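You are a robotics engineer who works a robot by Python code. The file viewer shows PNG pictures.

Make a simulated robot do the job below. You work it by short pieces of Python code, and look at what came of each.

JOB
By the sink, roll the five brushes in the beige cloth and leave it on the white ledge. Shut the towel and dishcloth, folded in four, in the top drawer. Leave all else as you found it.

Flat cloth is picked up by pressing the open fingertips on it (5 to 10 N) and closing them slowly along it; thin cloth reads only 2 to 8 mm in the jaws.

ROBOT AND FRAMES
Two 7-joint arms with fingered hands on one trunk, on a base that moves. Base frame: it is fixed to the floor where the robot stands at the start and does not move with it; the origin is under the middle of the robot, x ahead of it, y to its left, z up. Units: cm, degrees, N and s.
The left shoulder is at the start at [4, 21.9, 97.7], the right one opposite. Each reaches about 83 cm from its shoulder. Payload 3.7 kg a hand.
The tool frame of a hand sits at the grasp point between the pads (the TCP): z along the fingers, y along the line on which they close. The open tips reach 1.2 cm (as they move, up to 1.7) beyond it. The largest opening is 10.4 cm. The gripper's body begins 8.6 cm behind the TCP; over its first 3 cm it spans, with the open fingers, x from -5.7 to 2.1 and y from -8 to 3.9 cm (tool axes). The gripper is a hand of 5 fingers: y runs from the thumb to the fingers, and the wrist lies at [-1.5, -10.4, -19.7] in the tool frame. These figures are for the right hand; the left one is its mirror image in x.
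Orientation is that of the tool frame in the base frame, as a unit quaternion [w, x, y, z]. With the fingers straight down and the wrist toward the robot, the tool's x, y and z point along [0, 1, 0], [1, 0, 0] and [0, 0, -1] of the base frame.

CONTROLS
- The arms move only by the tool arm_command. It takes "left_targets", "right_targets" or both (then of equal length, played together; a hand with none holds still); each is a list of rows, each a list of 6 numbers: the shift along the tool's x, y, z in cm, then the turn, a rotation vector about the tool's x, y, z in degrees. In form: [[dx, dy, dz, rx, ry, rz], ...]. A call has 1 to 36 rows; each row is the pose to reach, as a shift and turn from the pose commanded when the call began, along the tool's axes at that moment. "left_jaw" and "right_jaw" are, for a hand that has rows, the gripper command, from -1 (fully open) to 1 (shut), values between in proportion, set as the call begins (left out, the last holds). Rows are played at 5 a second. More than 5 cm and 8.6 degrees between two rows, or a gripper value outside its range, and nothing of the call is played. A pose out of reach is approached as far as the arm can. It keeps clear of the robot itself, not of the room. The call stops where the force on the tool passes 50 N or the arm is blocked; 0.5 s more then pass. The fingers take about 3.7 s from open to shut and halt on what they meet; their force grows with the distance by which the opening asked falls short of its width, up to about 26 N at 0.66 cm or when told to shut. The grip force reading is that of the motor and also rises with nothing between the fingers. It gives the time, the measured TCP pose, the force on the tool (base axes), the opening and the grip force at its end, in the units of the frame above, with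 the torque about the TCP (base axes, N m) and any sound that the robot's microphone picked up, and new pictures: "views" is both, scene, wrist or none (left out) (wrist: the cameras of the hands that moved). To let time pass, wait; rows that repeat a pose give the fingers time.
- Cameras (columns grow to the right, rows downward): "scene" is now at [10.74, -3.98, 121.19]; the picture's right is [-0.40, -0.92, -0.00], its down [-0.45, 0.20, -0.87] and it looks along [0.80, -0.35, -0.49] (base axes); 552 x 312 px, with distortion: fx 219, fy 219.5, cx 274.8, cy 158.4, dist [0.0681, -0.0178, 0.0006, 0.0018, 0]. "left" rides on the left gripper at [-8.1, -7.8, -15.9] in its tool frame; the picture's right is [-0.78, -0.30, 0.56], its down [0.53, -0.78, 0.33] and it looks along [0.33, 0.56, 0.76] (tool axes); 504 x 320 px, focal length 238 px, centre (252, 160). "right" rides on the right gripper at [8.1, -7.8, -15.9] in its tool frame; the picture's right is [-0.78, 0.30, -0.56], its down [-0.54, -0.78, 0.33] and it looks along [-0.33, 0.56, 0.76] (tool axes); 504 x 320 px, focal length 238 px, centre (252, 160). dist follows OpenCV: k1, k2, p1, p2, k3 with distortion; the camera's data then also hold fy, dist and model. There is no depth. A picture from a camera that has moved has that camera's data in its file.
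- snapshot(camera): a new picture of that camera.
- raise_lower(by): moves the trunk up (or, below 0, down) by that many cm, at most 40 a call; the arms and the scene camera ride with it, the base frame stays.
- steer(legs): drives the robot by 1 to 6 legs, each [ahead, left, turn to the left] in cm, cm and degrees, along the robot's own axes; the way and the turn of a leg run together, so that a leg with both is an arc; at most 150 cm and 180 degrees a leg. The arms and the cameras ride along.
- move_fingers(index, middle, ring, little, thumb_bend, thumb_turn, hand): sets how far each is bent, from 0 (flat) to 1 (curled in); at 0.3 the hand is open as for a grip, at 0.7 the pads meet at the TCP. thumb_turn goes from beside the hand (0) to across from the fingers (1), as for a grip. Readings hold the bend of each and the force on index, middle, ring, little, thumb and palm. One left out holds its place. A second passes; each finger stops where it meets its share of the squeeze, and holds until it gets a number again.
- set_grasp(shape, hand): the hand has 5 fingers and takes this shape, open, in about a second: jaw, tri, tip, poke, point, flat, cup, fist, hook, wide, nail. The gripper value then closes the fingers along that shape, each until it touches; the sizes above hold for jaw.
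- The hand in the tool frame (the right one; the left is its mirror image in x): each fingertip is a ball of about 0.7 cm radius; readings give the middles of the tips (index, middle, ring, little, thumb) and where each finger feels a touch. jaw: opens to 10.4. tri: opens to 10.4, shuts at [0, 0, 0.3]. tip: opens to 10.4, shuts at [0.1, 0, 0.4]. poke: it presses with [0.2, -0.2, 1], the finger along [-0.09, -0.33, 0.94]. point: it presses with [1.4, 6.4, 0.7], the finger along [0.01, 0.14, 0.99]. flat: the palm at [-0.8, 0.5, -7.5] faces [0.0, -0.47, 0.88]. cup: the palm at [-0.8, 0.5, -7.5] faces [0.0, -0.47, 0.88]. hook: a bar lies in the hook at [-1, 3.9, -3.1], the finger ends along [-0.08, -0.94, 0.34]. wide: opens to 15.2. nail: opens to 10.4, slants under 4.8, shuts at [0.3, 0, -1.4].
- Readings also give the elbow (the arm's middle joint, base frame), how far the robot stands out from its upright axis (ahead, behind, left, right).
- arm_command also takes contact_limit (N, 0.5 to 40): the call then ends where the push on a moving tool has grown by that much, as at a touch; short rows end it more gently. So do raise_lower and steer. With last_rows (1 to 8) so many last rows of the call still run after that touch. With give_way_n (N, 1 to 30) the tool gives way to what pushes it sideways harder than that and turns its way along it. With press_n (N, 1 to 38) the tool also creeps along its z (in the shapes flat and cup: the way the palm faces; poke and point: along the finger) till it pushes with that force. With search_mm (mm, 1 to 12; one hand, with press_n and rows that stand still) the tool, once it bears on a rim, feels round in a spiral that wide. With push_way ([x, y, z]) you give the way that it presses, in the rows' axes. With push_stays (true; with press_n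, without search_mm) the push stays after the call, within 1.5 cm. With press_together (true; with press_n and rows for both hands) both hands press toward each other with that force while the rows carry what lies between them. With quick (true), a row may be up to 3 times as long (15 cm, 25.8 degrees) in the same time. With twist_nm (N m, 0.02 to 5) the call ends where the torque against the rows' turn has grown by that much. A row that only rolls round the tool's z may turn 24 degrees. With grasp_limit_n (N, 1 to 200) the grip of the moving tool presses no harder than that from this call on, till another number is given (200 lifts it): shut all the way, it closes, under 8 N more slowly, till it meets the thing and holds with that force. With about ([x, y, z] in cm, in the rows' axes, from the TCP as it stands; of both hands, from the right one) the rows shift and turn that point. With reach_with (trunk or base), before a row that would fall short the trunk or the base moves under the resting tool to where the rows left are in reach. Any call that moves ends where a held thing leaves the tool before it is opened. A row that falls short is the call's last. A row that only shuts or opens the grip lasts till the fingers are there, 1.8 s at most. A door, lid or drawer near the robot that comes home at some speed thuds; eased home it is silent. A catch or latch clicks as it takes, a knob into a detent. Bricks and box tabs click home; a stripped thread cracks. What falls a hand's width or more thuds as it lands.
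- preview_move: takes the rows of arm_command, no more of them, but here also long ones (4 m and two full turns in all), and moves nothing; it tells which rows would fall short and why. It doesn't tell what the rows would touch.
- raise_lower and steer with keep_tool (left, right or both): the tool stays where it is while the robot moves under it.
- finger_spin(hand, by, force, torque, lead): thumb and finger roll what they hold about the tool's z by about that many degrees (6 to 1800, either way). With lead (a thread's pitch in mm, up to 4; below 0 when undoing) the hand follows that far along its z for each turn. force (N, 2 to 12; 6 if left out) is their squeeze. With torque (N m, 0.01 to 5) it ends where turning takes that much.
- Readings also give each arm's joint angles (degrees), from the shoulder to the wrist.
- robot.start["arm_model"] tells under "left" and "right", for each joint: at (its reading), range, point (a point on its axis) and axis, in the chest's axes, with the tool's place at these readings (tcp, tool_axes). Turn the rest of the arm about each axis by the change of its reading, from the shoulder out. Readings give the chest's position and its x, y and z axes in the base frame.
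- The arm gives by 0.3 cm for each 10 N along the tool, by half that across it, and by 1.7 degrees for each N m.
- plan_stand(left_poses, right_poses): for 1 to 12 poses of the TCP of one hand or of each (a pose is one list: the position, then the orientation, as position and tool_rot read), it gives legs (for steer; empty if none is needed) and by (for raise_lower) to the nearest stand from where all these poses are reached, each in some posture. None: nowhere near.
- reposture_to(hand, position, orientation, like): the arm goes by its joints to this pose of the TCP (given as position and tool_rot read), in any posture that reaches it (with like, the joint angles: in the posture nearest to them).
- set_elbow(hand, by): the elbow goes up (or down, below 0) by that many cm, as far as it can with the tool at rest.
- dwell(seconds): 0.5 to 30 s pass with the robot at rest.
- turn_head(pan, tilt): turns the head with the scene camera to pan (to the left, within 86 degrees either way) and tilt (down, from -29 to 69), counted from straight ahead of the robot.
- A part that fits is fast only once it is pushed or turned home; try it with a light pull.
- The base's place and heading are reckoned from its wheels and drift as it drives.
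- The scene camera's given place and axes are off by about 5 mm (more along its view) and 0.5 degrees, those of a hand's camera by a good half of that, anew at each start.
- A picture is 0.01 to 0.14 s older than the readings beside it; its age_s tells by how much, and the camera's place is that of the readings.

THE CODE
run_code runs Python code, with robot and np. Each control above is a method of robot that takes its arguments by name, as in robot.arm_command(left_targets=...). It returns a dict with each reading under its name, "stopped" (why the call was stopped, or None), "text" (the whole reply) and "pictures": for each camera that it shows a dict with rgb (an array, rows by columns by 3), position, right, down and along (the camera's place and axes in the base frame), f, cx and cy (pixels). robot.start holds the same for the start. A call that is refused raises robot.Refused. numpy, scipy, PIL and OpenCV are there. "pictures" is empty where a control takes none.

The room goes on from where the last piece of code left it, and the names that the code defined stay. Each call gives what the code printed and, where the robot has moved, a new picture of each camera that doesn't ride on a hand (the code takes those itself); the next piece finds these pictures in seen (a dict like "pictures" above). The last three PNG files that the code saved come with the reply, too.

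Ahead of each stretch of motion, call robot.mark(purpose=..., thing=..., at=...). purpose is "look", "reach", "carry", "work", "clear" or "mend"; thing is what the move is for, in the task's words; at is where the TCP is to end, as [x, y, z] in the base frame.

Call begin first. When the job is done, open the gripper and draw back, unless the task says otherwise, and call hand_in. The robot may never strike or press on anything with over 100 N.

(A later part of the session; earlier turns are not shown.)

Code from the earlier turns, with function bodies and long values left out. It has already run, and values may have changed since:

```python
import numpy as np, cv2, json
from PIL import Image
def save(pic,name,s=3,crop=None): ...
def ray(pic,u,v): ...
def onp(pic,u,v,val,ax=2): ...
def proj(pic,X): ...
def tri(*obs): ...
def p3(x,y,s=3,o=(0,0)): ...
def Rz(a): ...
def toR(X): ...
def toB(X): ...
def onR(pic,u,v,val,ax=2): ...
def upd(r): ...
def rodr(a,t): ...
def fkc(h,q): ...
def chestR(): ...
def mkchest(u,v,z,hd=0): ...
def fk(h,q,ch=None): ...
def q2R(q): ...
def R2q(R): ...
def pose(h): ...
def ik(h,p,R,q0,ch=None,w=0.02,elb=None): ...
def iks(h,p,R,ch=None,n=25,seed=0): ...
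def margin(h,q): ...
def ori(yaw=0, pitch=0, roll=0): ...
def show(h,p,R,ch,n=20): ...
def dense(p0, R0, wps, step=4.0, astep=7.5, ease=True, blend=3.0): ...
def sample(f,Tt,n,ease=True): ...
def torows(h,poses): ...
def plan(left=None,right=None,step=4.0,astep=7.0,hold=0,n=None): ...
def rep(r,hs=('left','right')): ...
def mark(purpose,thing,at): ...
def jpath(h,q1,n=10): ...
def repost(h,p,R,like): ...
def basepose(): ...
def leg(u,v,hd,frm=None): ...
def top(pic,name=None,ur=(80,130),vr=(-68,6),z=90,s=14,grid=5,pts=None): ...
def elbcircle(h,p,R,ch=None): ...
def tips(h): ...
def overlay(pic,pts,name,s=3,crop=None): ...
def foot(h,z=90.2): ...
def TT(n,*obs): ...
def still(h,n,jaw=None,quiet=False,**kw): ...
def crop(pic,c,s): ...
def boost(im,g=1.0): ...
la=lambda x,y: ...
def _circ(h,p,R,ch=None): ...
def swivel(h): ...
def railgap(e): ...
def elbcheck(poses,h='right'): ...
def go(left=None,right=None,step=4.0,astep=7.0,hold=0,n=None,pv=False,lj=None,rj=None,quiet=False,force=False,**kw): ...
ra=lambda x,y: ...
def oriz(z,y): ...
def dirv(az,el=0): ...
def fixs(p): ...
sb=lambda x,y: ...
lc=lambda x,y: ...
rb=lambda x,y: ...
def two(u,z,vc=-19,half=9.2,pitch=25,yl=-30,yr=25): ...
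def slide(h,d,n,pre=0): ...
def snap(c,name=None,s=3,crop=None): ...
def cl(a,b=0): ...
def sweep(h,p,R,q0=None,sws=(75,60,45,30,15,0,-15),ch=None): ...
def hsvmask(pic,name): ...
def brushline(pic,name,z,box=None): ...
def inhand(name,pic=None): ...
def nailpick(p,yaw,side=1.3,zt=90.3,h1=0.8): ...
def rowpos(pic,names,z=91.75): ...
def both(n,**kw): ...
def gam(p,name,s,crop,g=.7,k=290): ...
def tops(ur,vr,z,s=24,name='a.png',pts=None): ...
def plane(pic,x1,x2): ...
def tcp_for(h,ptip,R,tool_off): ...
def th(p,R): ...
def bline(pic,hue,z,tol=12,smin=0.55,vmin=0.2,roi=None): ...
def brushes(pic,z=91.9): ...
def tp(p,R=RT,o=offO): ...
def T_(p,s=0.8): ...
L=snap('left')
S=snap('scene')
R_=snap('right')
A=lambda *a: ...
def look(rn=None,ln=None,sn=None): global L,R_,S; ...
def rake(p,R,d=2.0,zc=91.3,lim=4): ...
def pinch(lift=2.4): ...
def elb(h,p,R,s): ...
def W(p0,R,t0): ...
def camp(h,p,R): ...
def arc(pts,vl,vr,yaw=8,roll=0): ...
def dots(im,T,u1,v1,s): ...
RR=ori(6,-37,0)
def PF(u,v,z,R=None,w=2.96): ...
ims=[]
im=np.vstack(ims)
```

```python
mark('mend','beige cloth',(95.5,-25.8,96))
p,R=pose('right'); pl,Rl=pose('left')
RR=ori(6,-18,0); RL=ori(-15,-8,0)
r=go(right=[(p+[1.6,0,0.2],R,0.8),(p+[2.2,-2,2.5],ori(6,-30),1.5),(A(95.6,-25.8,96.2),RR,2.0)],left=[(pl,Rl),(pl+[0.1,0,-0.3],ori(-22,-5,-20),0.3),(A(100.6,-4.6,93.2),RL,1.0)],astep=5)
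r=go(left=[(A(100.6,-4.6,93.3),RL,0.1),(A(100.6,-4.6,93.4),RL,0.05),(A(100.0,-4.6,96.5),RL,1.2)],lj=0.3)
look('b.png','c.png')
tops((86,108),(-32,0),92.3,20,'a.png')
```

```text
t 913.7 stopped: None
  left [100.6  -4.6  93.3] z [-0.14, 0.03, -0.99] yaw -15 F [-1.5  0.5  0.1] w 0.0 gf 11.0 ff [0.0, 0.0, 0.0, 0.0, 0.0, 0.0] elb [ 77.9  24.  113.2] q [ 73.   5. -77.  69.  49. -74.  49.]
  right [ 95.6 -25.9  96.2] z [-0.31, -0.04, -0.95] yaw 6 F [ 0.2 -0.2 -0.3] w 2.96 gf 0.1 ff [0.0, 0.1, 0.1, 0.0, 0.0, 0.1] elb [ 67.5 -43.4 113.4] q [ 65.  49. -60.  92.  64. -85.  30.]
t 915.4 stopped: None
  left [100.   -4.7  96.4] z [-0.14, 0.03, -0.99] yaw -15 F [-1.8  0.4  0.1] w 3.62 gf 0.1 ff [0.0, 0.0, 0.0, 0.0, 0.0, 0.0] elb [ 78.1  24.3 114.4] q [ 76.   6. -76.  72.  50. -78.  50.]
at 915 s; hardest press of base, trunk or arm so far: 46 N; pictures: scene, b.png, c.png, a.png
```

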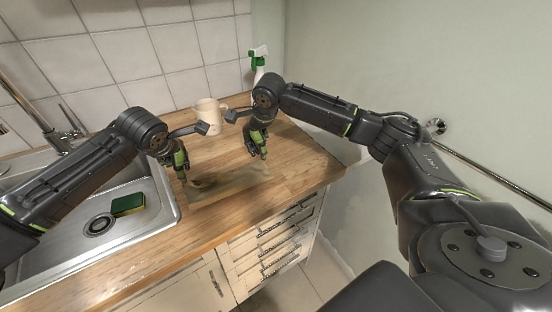

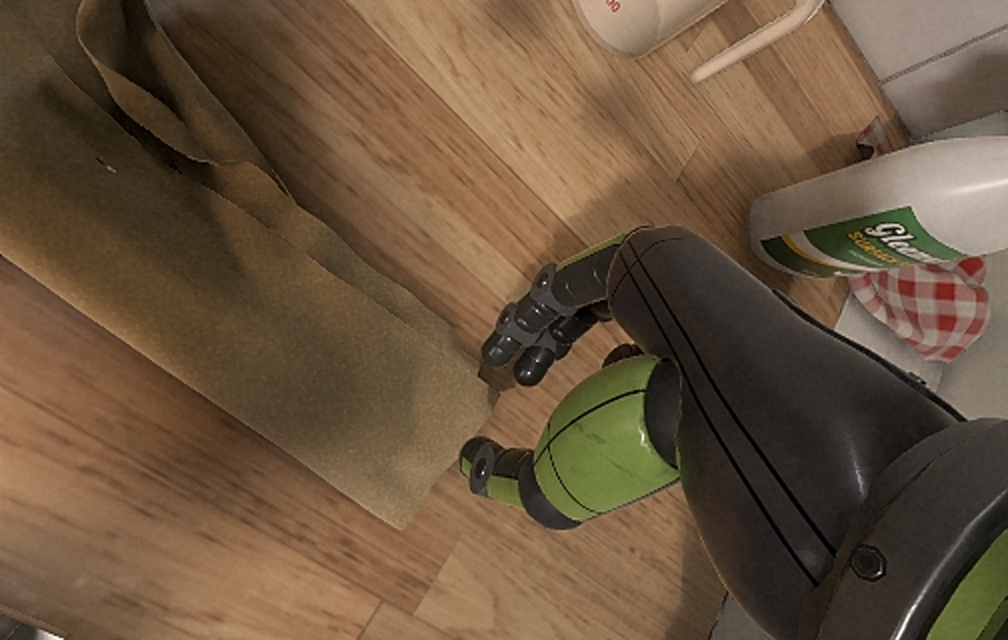

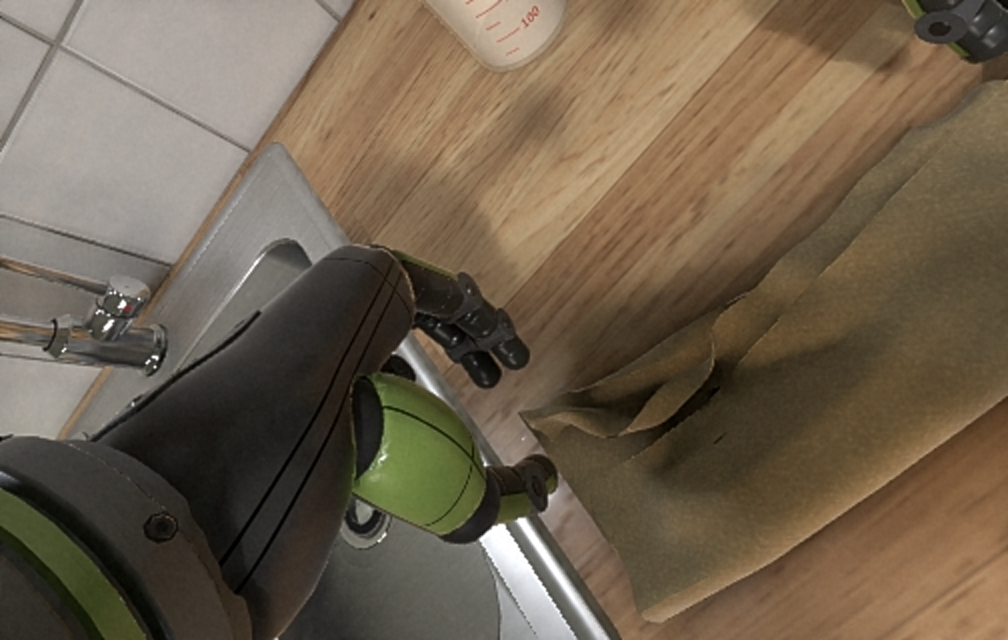

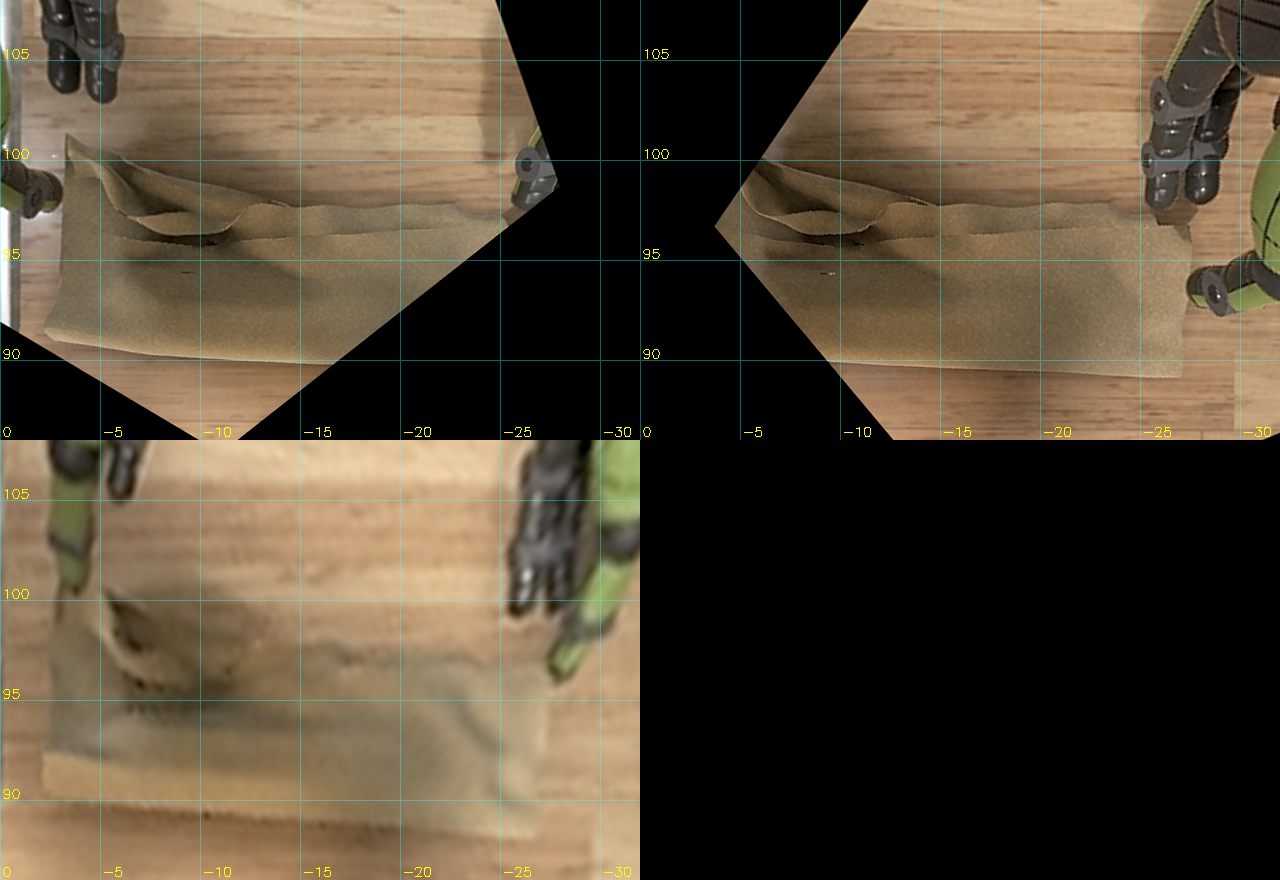

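```python
gam(L,'a.png',8,(245,130,415,320),g=.55,k=300)
gam(R_,'b.png',8,(0,0,170,130),g=.55,k=300)
gam(R_,'c.png',8,(150,120,300,280),g=.6,k=290)
```

```text
at 915 s; hardest press of base, trunk or arm so far: 46 N; pictures: a.png, b.png, c.png
```

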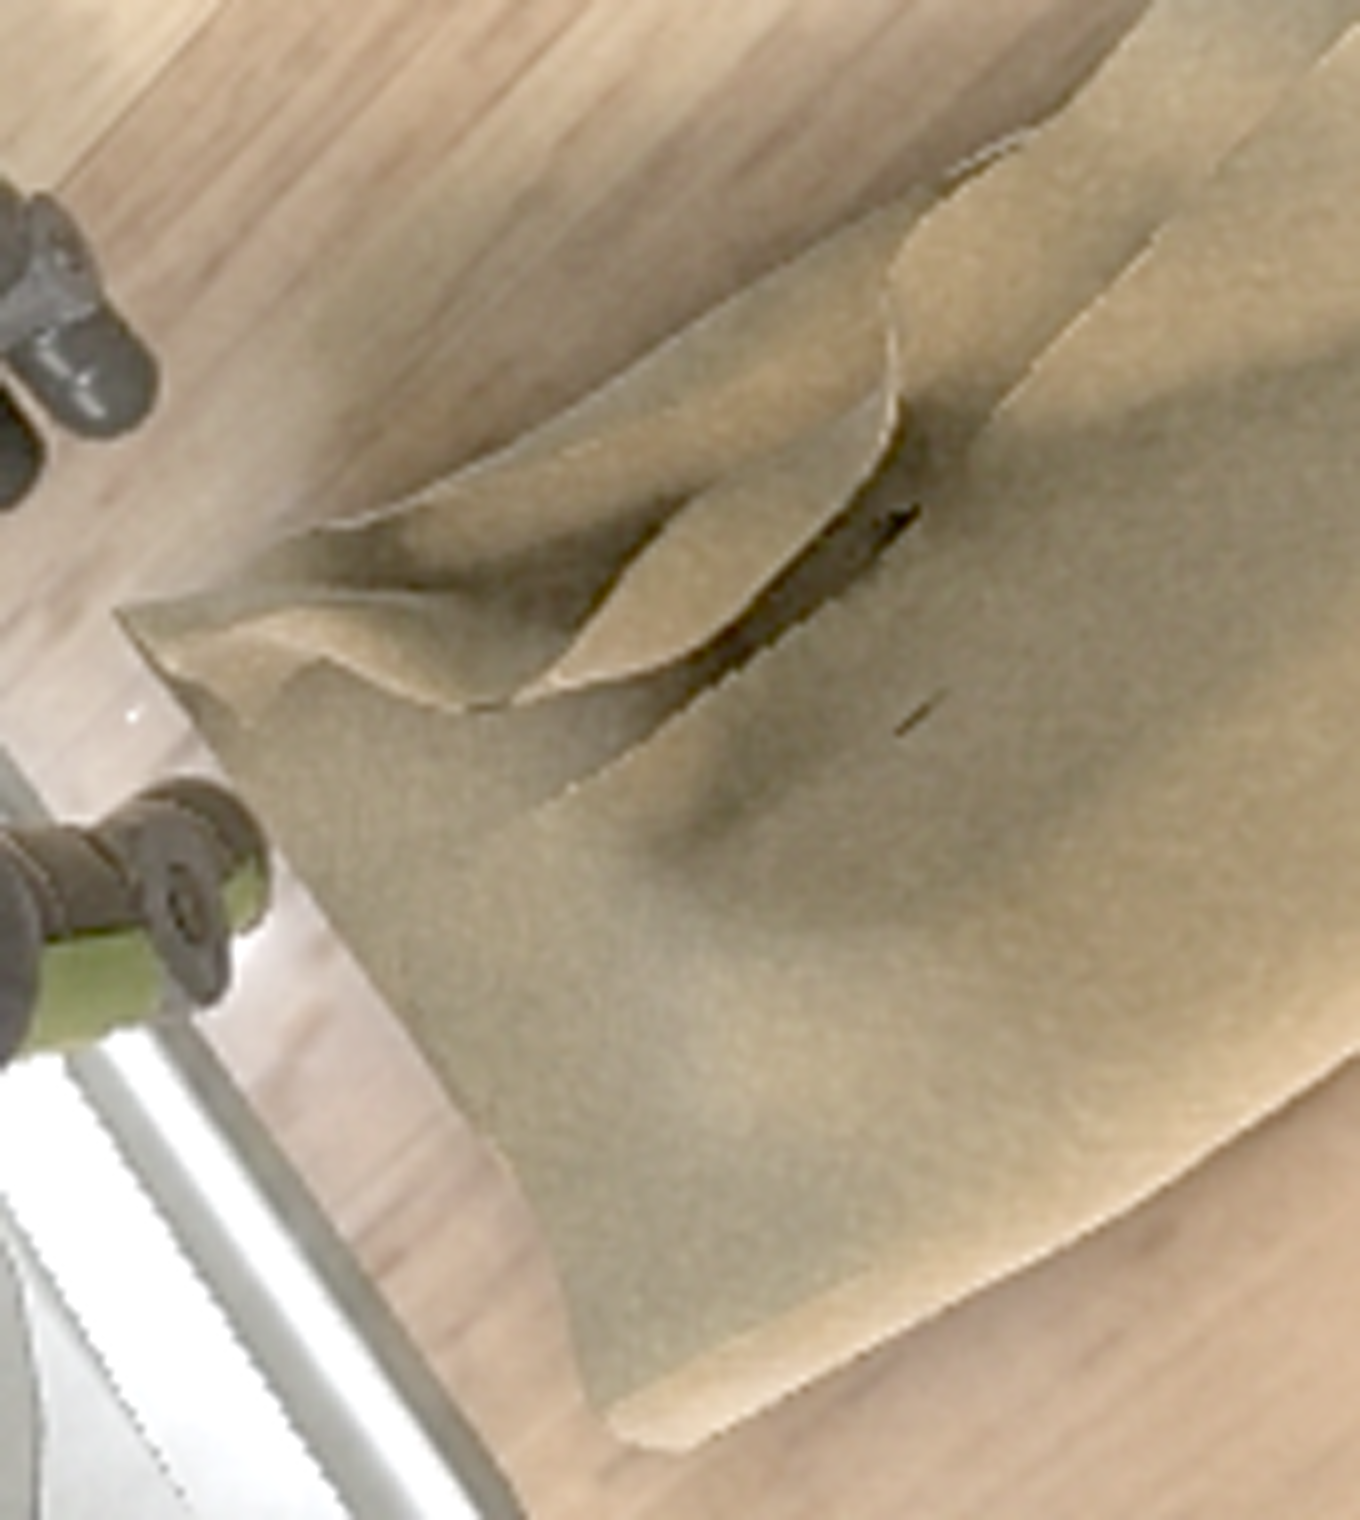

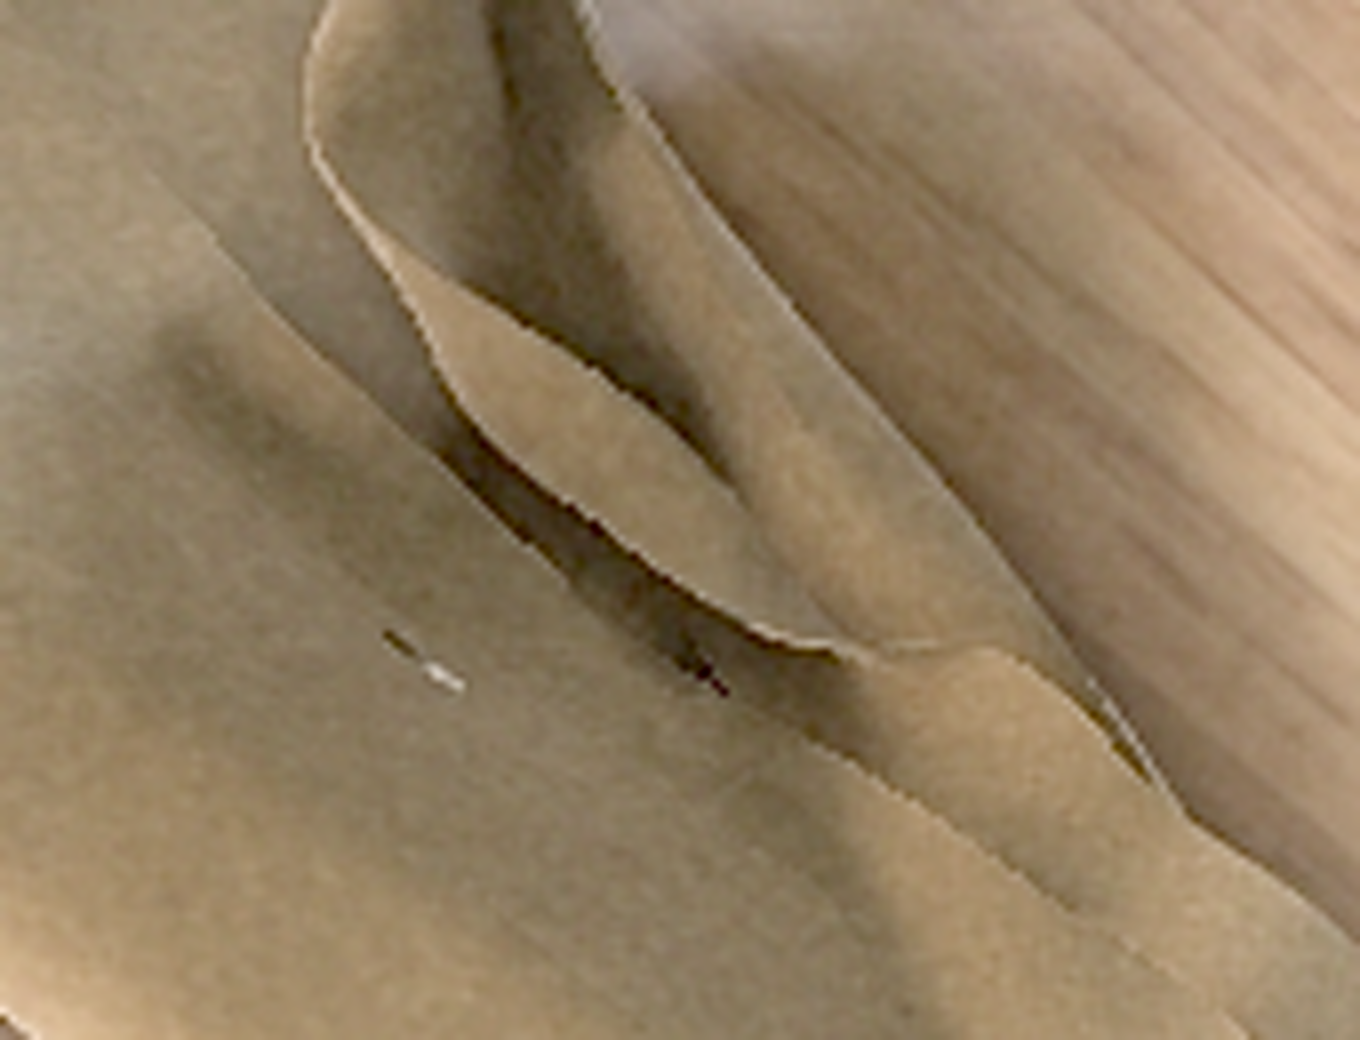

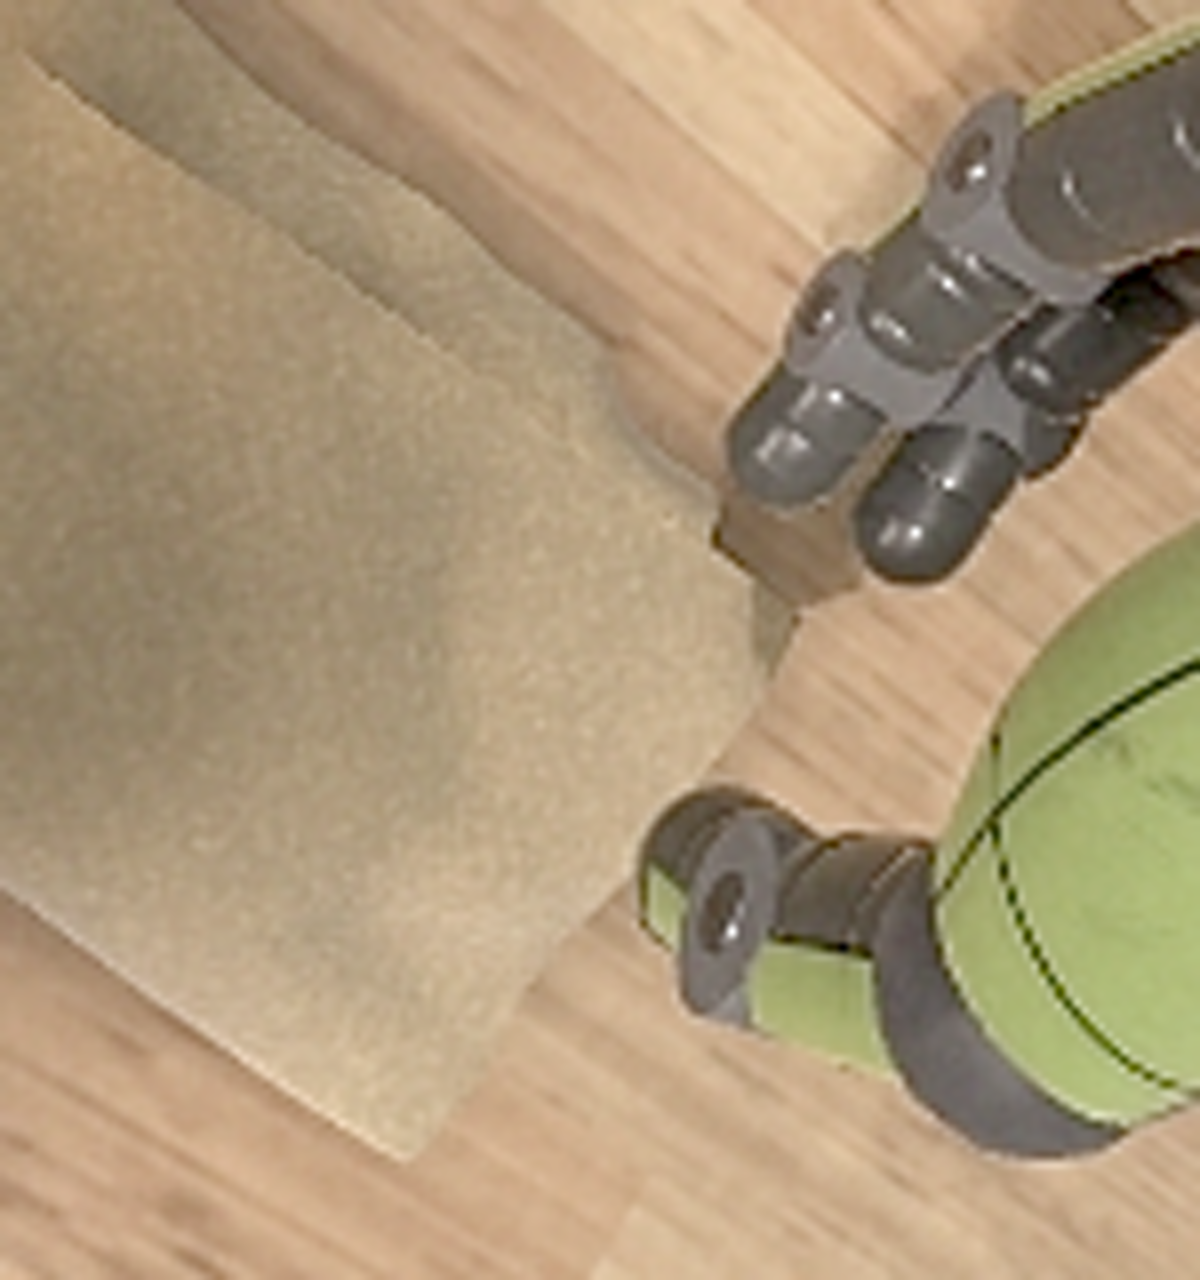

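```python
print(toR(L['position']),toR(R_['position']),toR(S['position']))
Lp=lambda x,y:(L,245+x/8,130+y/8); Rp_=lambda x,y:(R_,x/8,y/8)
for n,a,b in(('glint',Lp(898,735),Rp_(388,635)),('kink',Lp(520,695),Rp_(385,250)),('twist',Lp(890,400),Rp_(860,660)),('innerhem dark',Lp(915,512),Rp_(725,692)),('cross',Lp(1040,125),Rp_(1185,815)),('bow',Lp(465,710),Rp_(315,140)),('cavity end',Lp(690,500),Rp_(715,465))):
    TT(n,a,b)
gam(S,'a.png',14,(170,160,250,215),g=.7)
ims=[]
for z in (92.3,93.3,94.3):
    ims.append(np.hstack([top(p_,None,(92,102),(-16,-2),z,30) for p_ in (L,R_,S)]))
im=np.vstack(ims); Image.fromarray(np.clip((im/255.)**.65*300,0,255).astype('u1')).save('b.png')
```

```text
[ 92.5 -11.  113.4] [ 92.1 -18.1 113.8] [ 52.3  -4.  143. ]
glint [94.4 -9.  92.2] [0.01, 0.01]
kink [97.4 -6.2 91.3] [0.02, 0.02]
twist [ 97.  -11.5  91.3] [0.08, 0.08]
innerhem dark [ 96.  -10.8  91. ] [0.03, 0.03]
cross [ 97.9 -14.7  91.2] [0.05, 0.05]
bow [97.4 -5.9 92.5] [0.02, 0.02]
cavity end [97.8 -9.1 90.9] [0.06, 0.06]
at 915 s; hardest press of base, trunk or arm so far: 46 N; pictures: a.png, b.png
```

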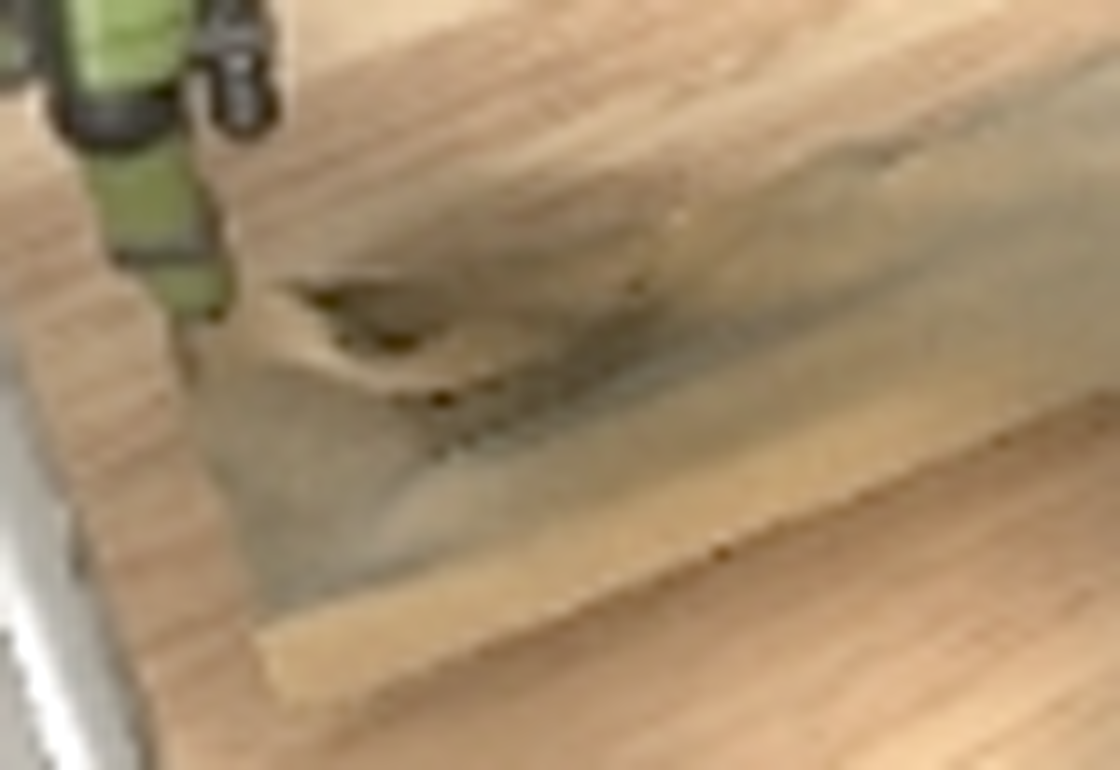

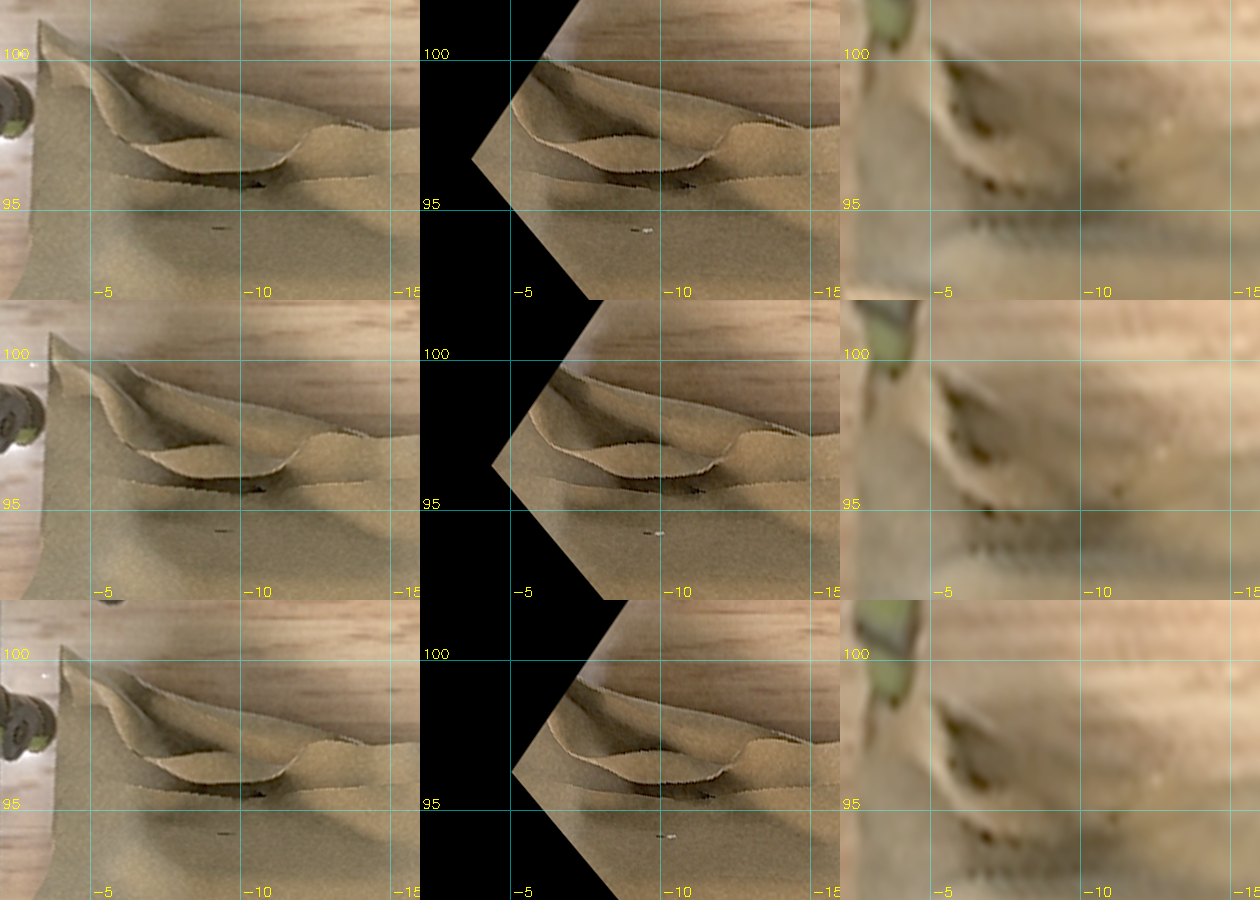

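```python
RR=ori(4,-8,0)
mark('reach','beige cloth near flap corner',(95.2,-26.1,93.3))
r=go(right=[(A(95.25,-26.1,95),RR,1.2),(A(95.25,-26.1,93.3),RR,0.6)],rj=0.27,quiet=True)
print(tips('right'))
mark('work','beige cloth near flap',(92.5,-26.1,96))
r=go(right=[(A(94.9,-26.1,93.35),RR,0.2),(A(94.0,-26.1,93.9),RR,0.25)],rj=1,hold=2,grasp_limit_n=11)
r=go(right=[(A(92.7,-26.1,95.8),ori(4,-3),0.8)])
look('b.png','c.png')
tops((84,106),(-32,0),92.3,20,'a.png')
```

```text
[[ 97.8 -25.   92.6]
 [ 97.9 -26.8  92.5]
 [ 95.5 -28.6  98.8]
 [ 95.6 -29.8  99.5]
 [ 92.6 -26.3  93.4]]
t 919.4 stopped: None
  right [ 94.  -26.   93.9] z [-0.14, -0.01, -0.99] yaw 4 F [-0.3  0.1 -0.2] w 0.0 gf 11.3 ff [0.0, 0.1, 0.0, 0.1, 0.1, 0.1] elb [ 63.4 -46.  112.3] q [ 56.  56. -59. 105.  55. -74.  40.]
t 920.9 stopped: None
  right [ 92.7 -26.1  95.8] z [-0.05, -0.0, -1.0] yaw 4 F [ 0.1  0.3 -0.3] w 0.0 gf 10.6 ff [0.0, 0.0, 0.0, 0.0, 0.0, 0.1] elb [ 61.4 -47.7 113.4] q [ 56.  61. -59. 113.  53. -71.  44.]
at 921 s; hardest press of base, trunk or arm so far: 46 N; pictures: scene, b.png, c.png, a.png
```

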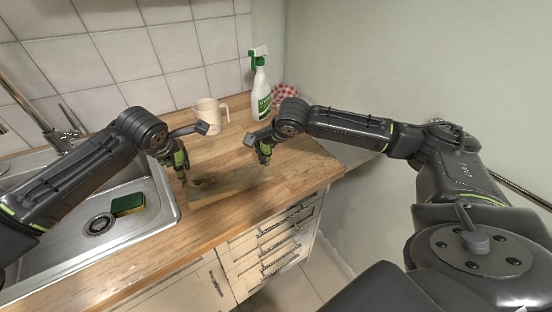

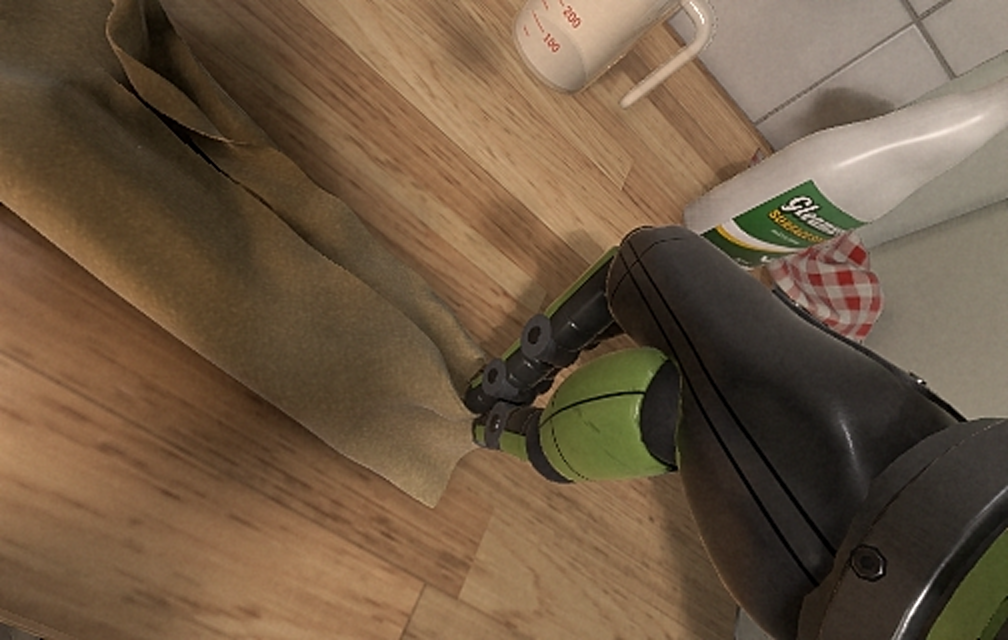

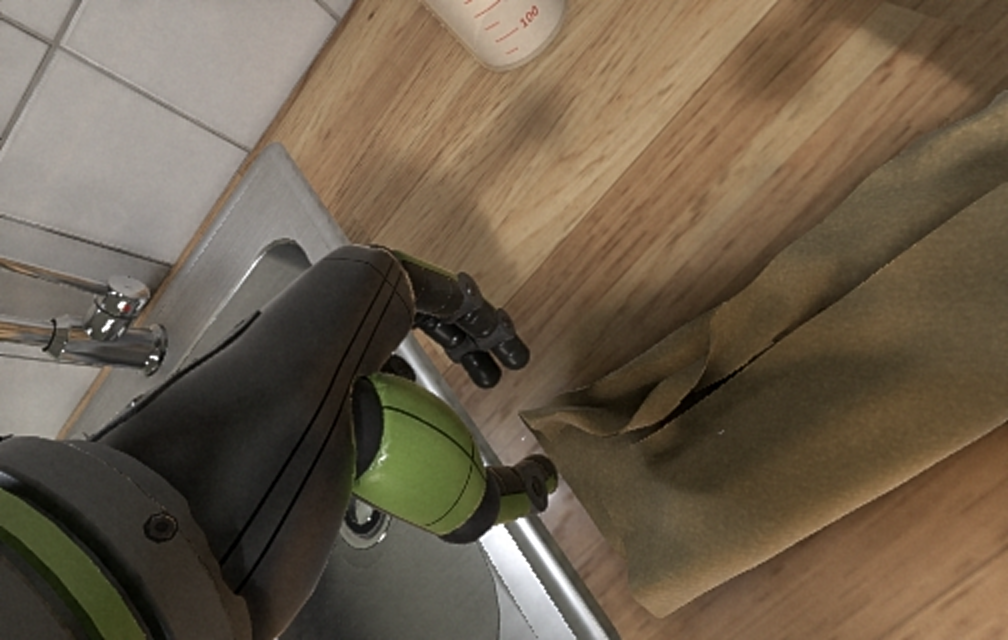

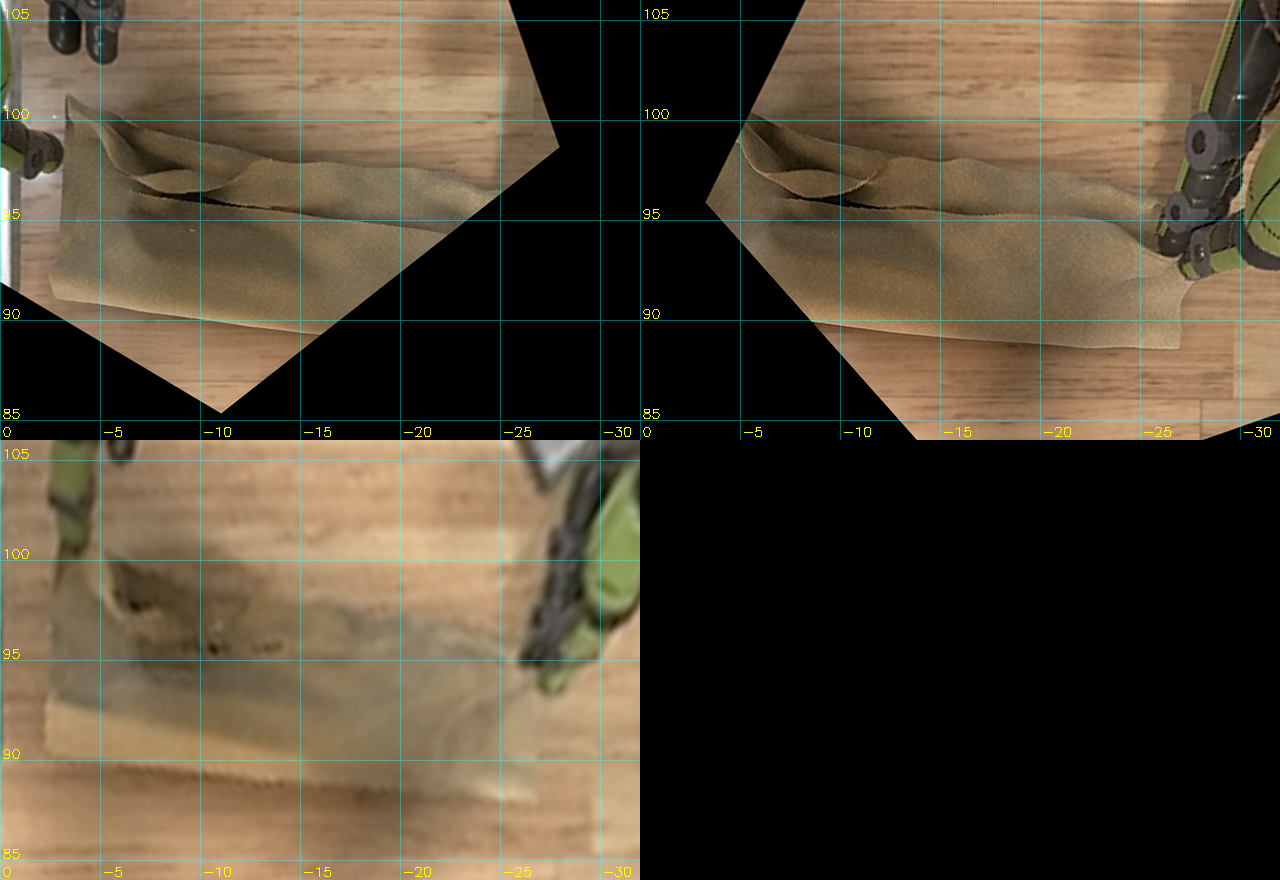

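```python
r=go(right=[(A(90.6,-26.2,97.6),ori(4,3),0.9),(A(87.6,-26.3,97.6),ori(4,10),0.9),(A(85.0,-26.5,96.0),ori(4,18),0.9)])
look('b.png','c.png')
tops((80,104),(-32,0),92.3,20,'a.png')
```

```text
t 923.9 stopped: None
  right [ 85.  -26.5  96. ] z [0.31, 0.02, -0.95] yaw 4 F [-0.2  0.7  0.9] w 0.0 gf 11.0 ff [0.0, 0.1, 0.0, 0.1, 0.1, 0.0] elb [ 51.4 -51.7 117.4] q [ 36.  82. -59. 138.  15. -54.  75.]
at 925 s; hardest press of base, trunk or arm so far: 46 N; pictures: scene, b.png, c.png, a.png
```

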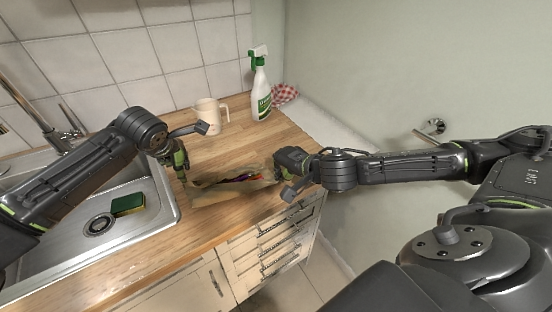

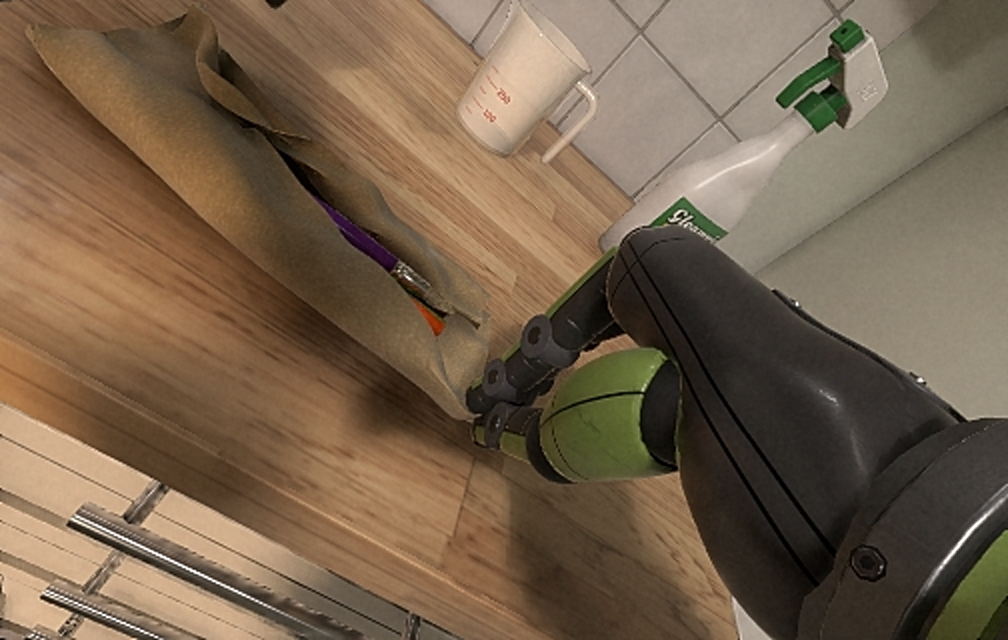

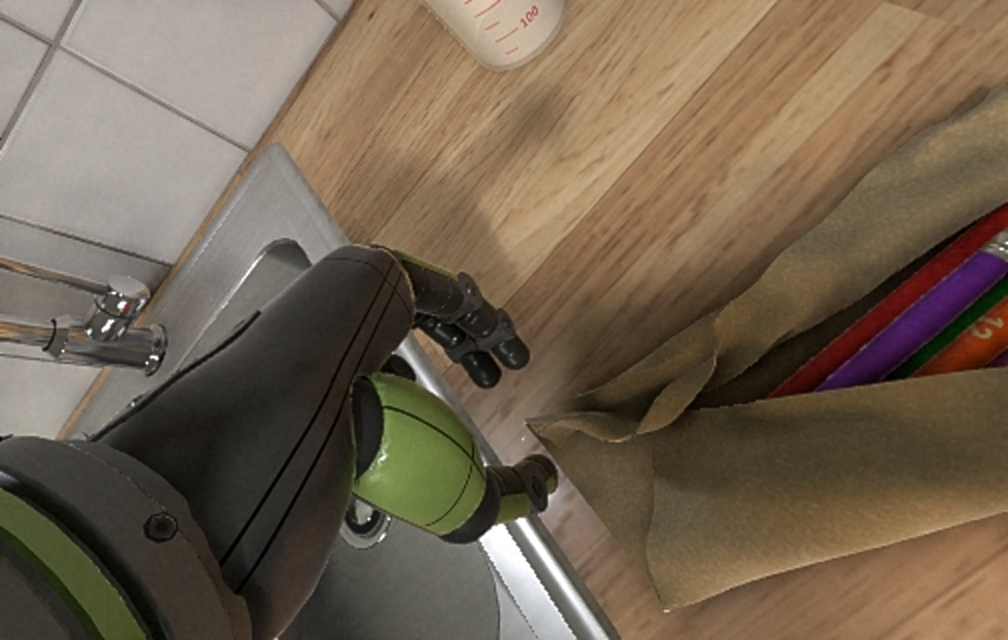

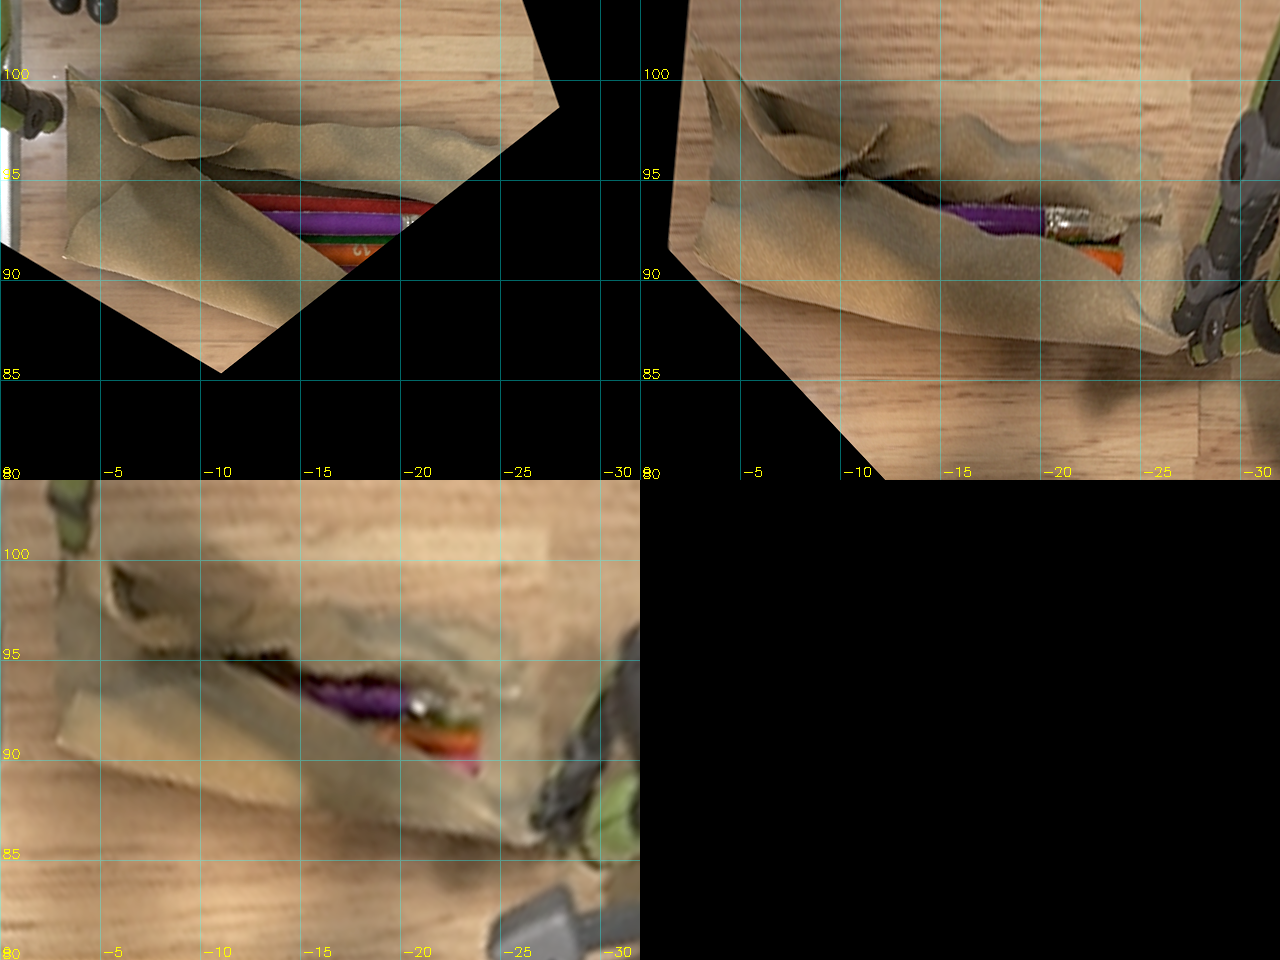

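```python
mark('work','beige cloth inner flap',(92.3,-26,94.8))
r=go(right=[(A(87.6,-26.2,97.5),ori(4,8),1.0),(A(90.5,-26.0,97.0),ori(4,-4),1.0),(A(92.3,-25.9,94.9),ori(4,-15),0.8)])
look('b.png','c.png')
tops((84,106),(-32,0),92.8,20,'a.png')
```

```text
t 927.7 stopped: None
  right [ 92.3 -26.   94.9] z [-0.25, -0.02, -0.97] yaw 4 F [ 0.1 -0.1 -0.3] w 0.0 gf 11.7 ff [0.0, 0.0, 0.1, 0.0, 0.1, 0.0] elb [ 64.3 -45.7 113. ] q [ 60.  55. -59. 104.  61. -81.  38.]
at 928 s; hardest press of base, trunk or arm so far: 46 N; pictures: scene, b.png, c.png, a.png
```

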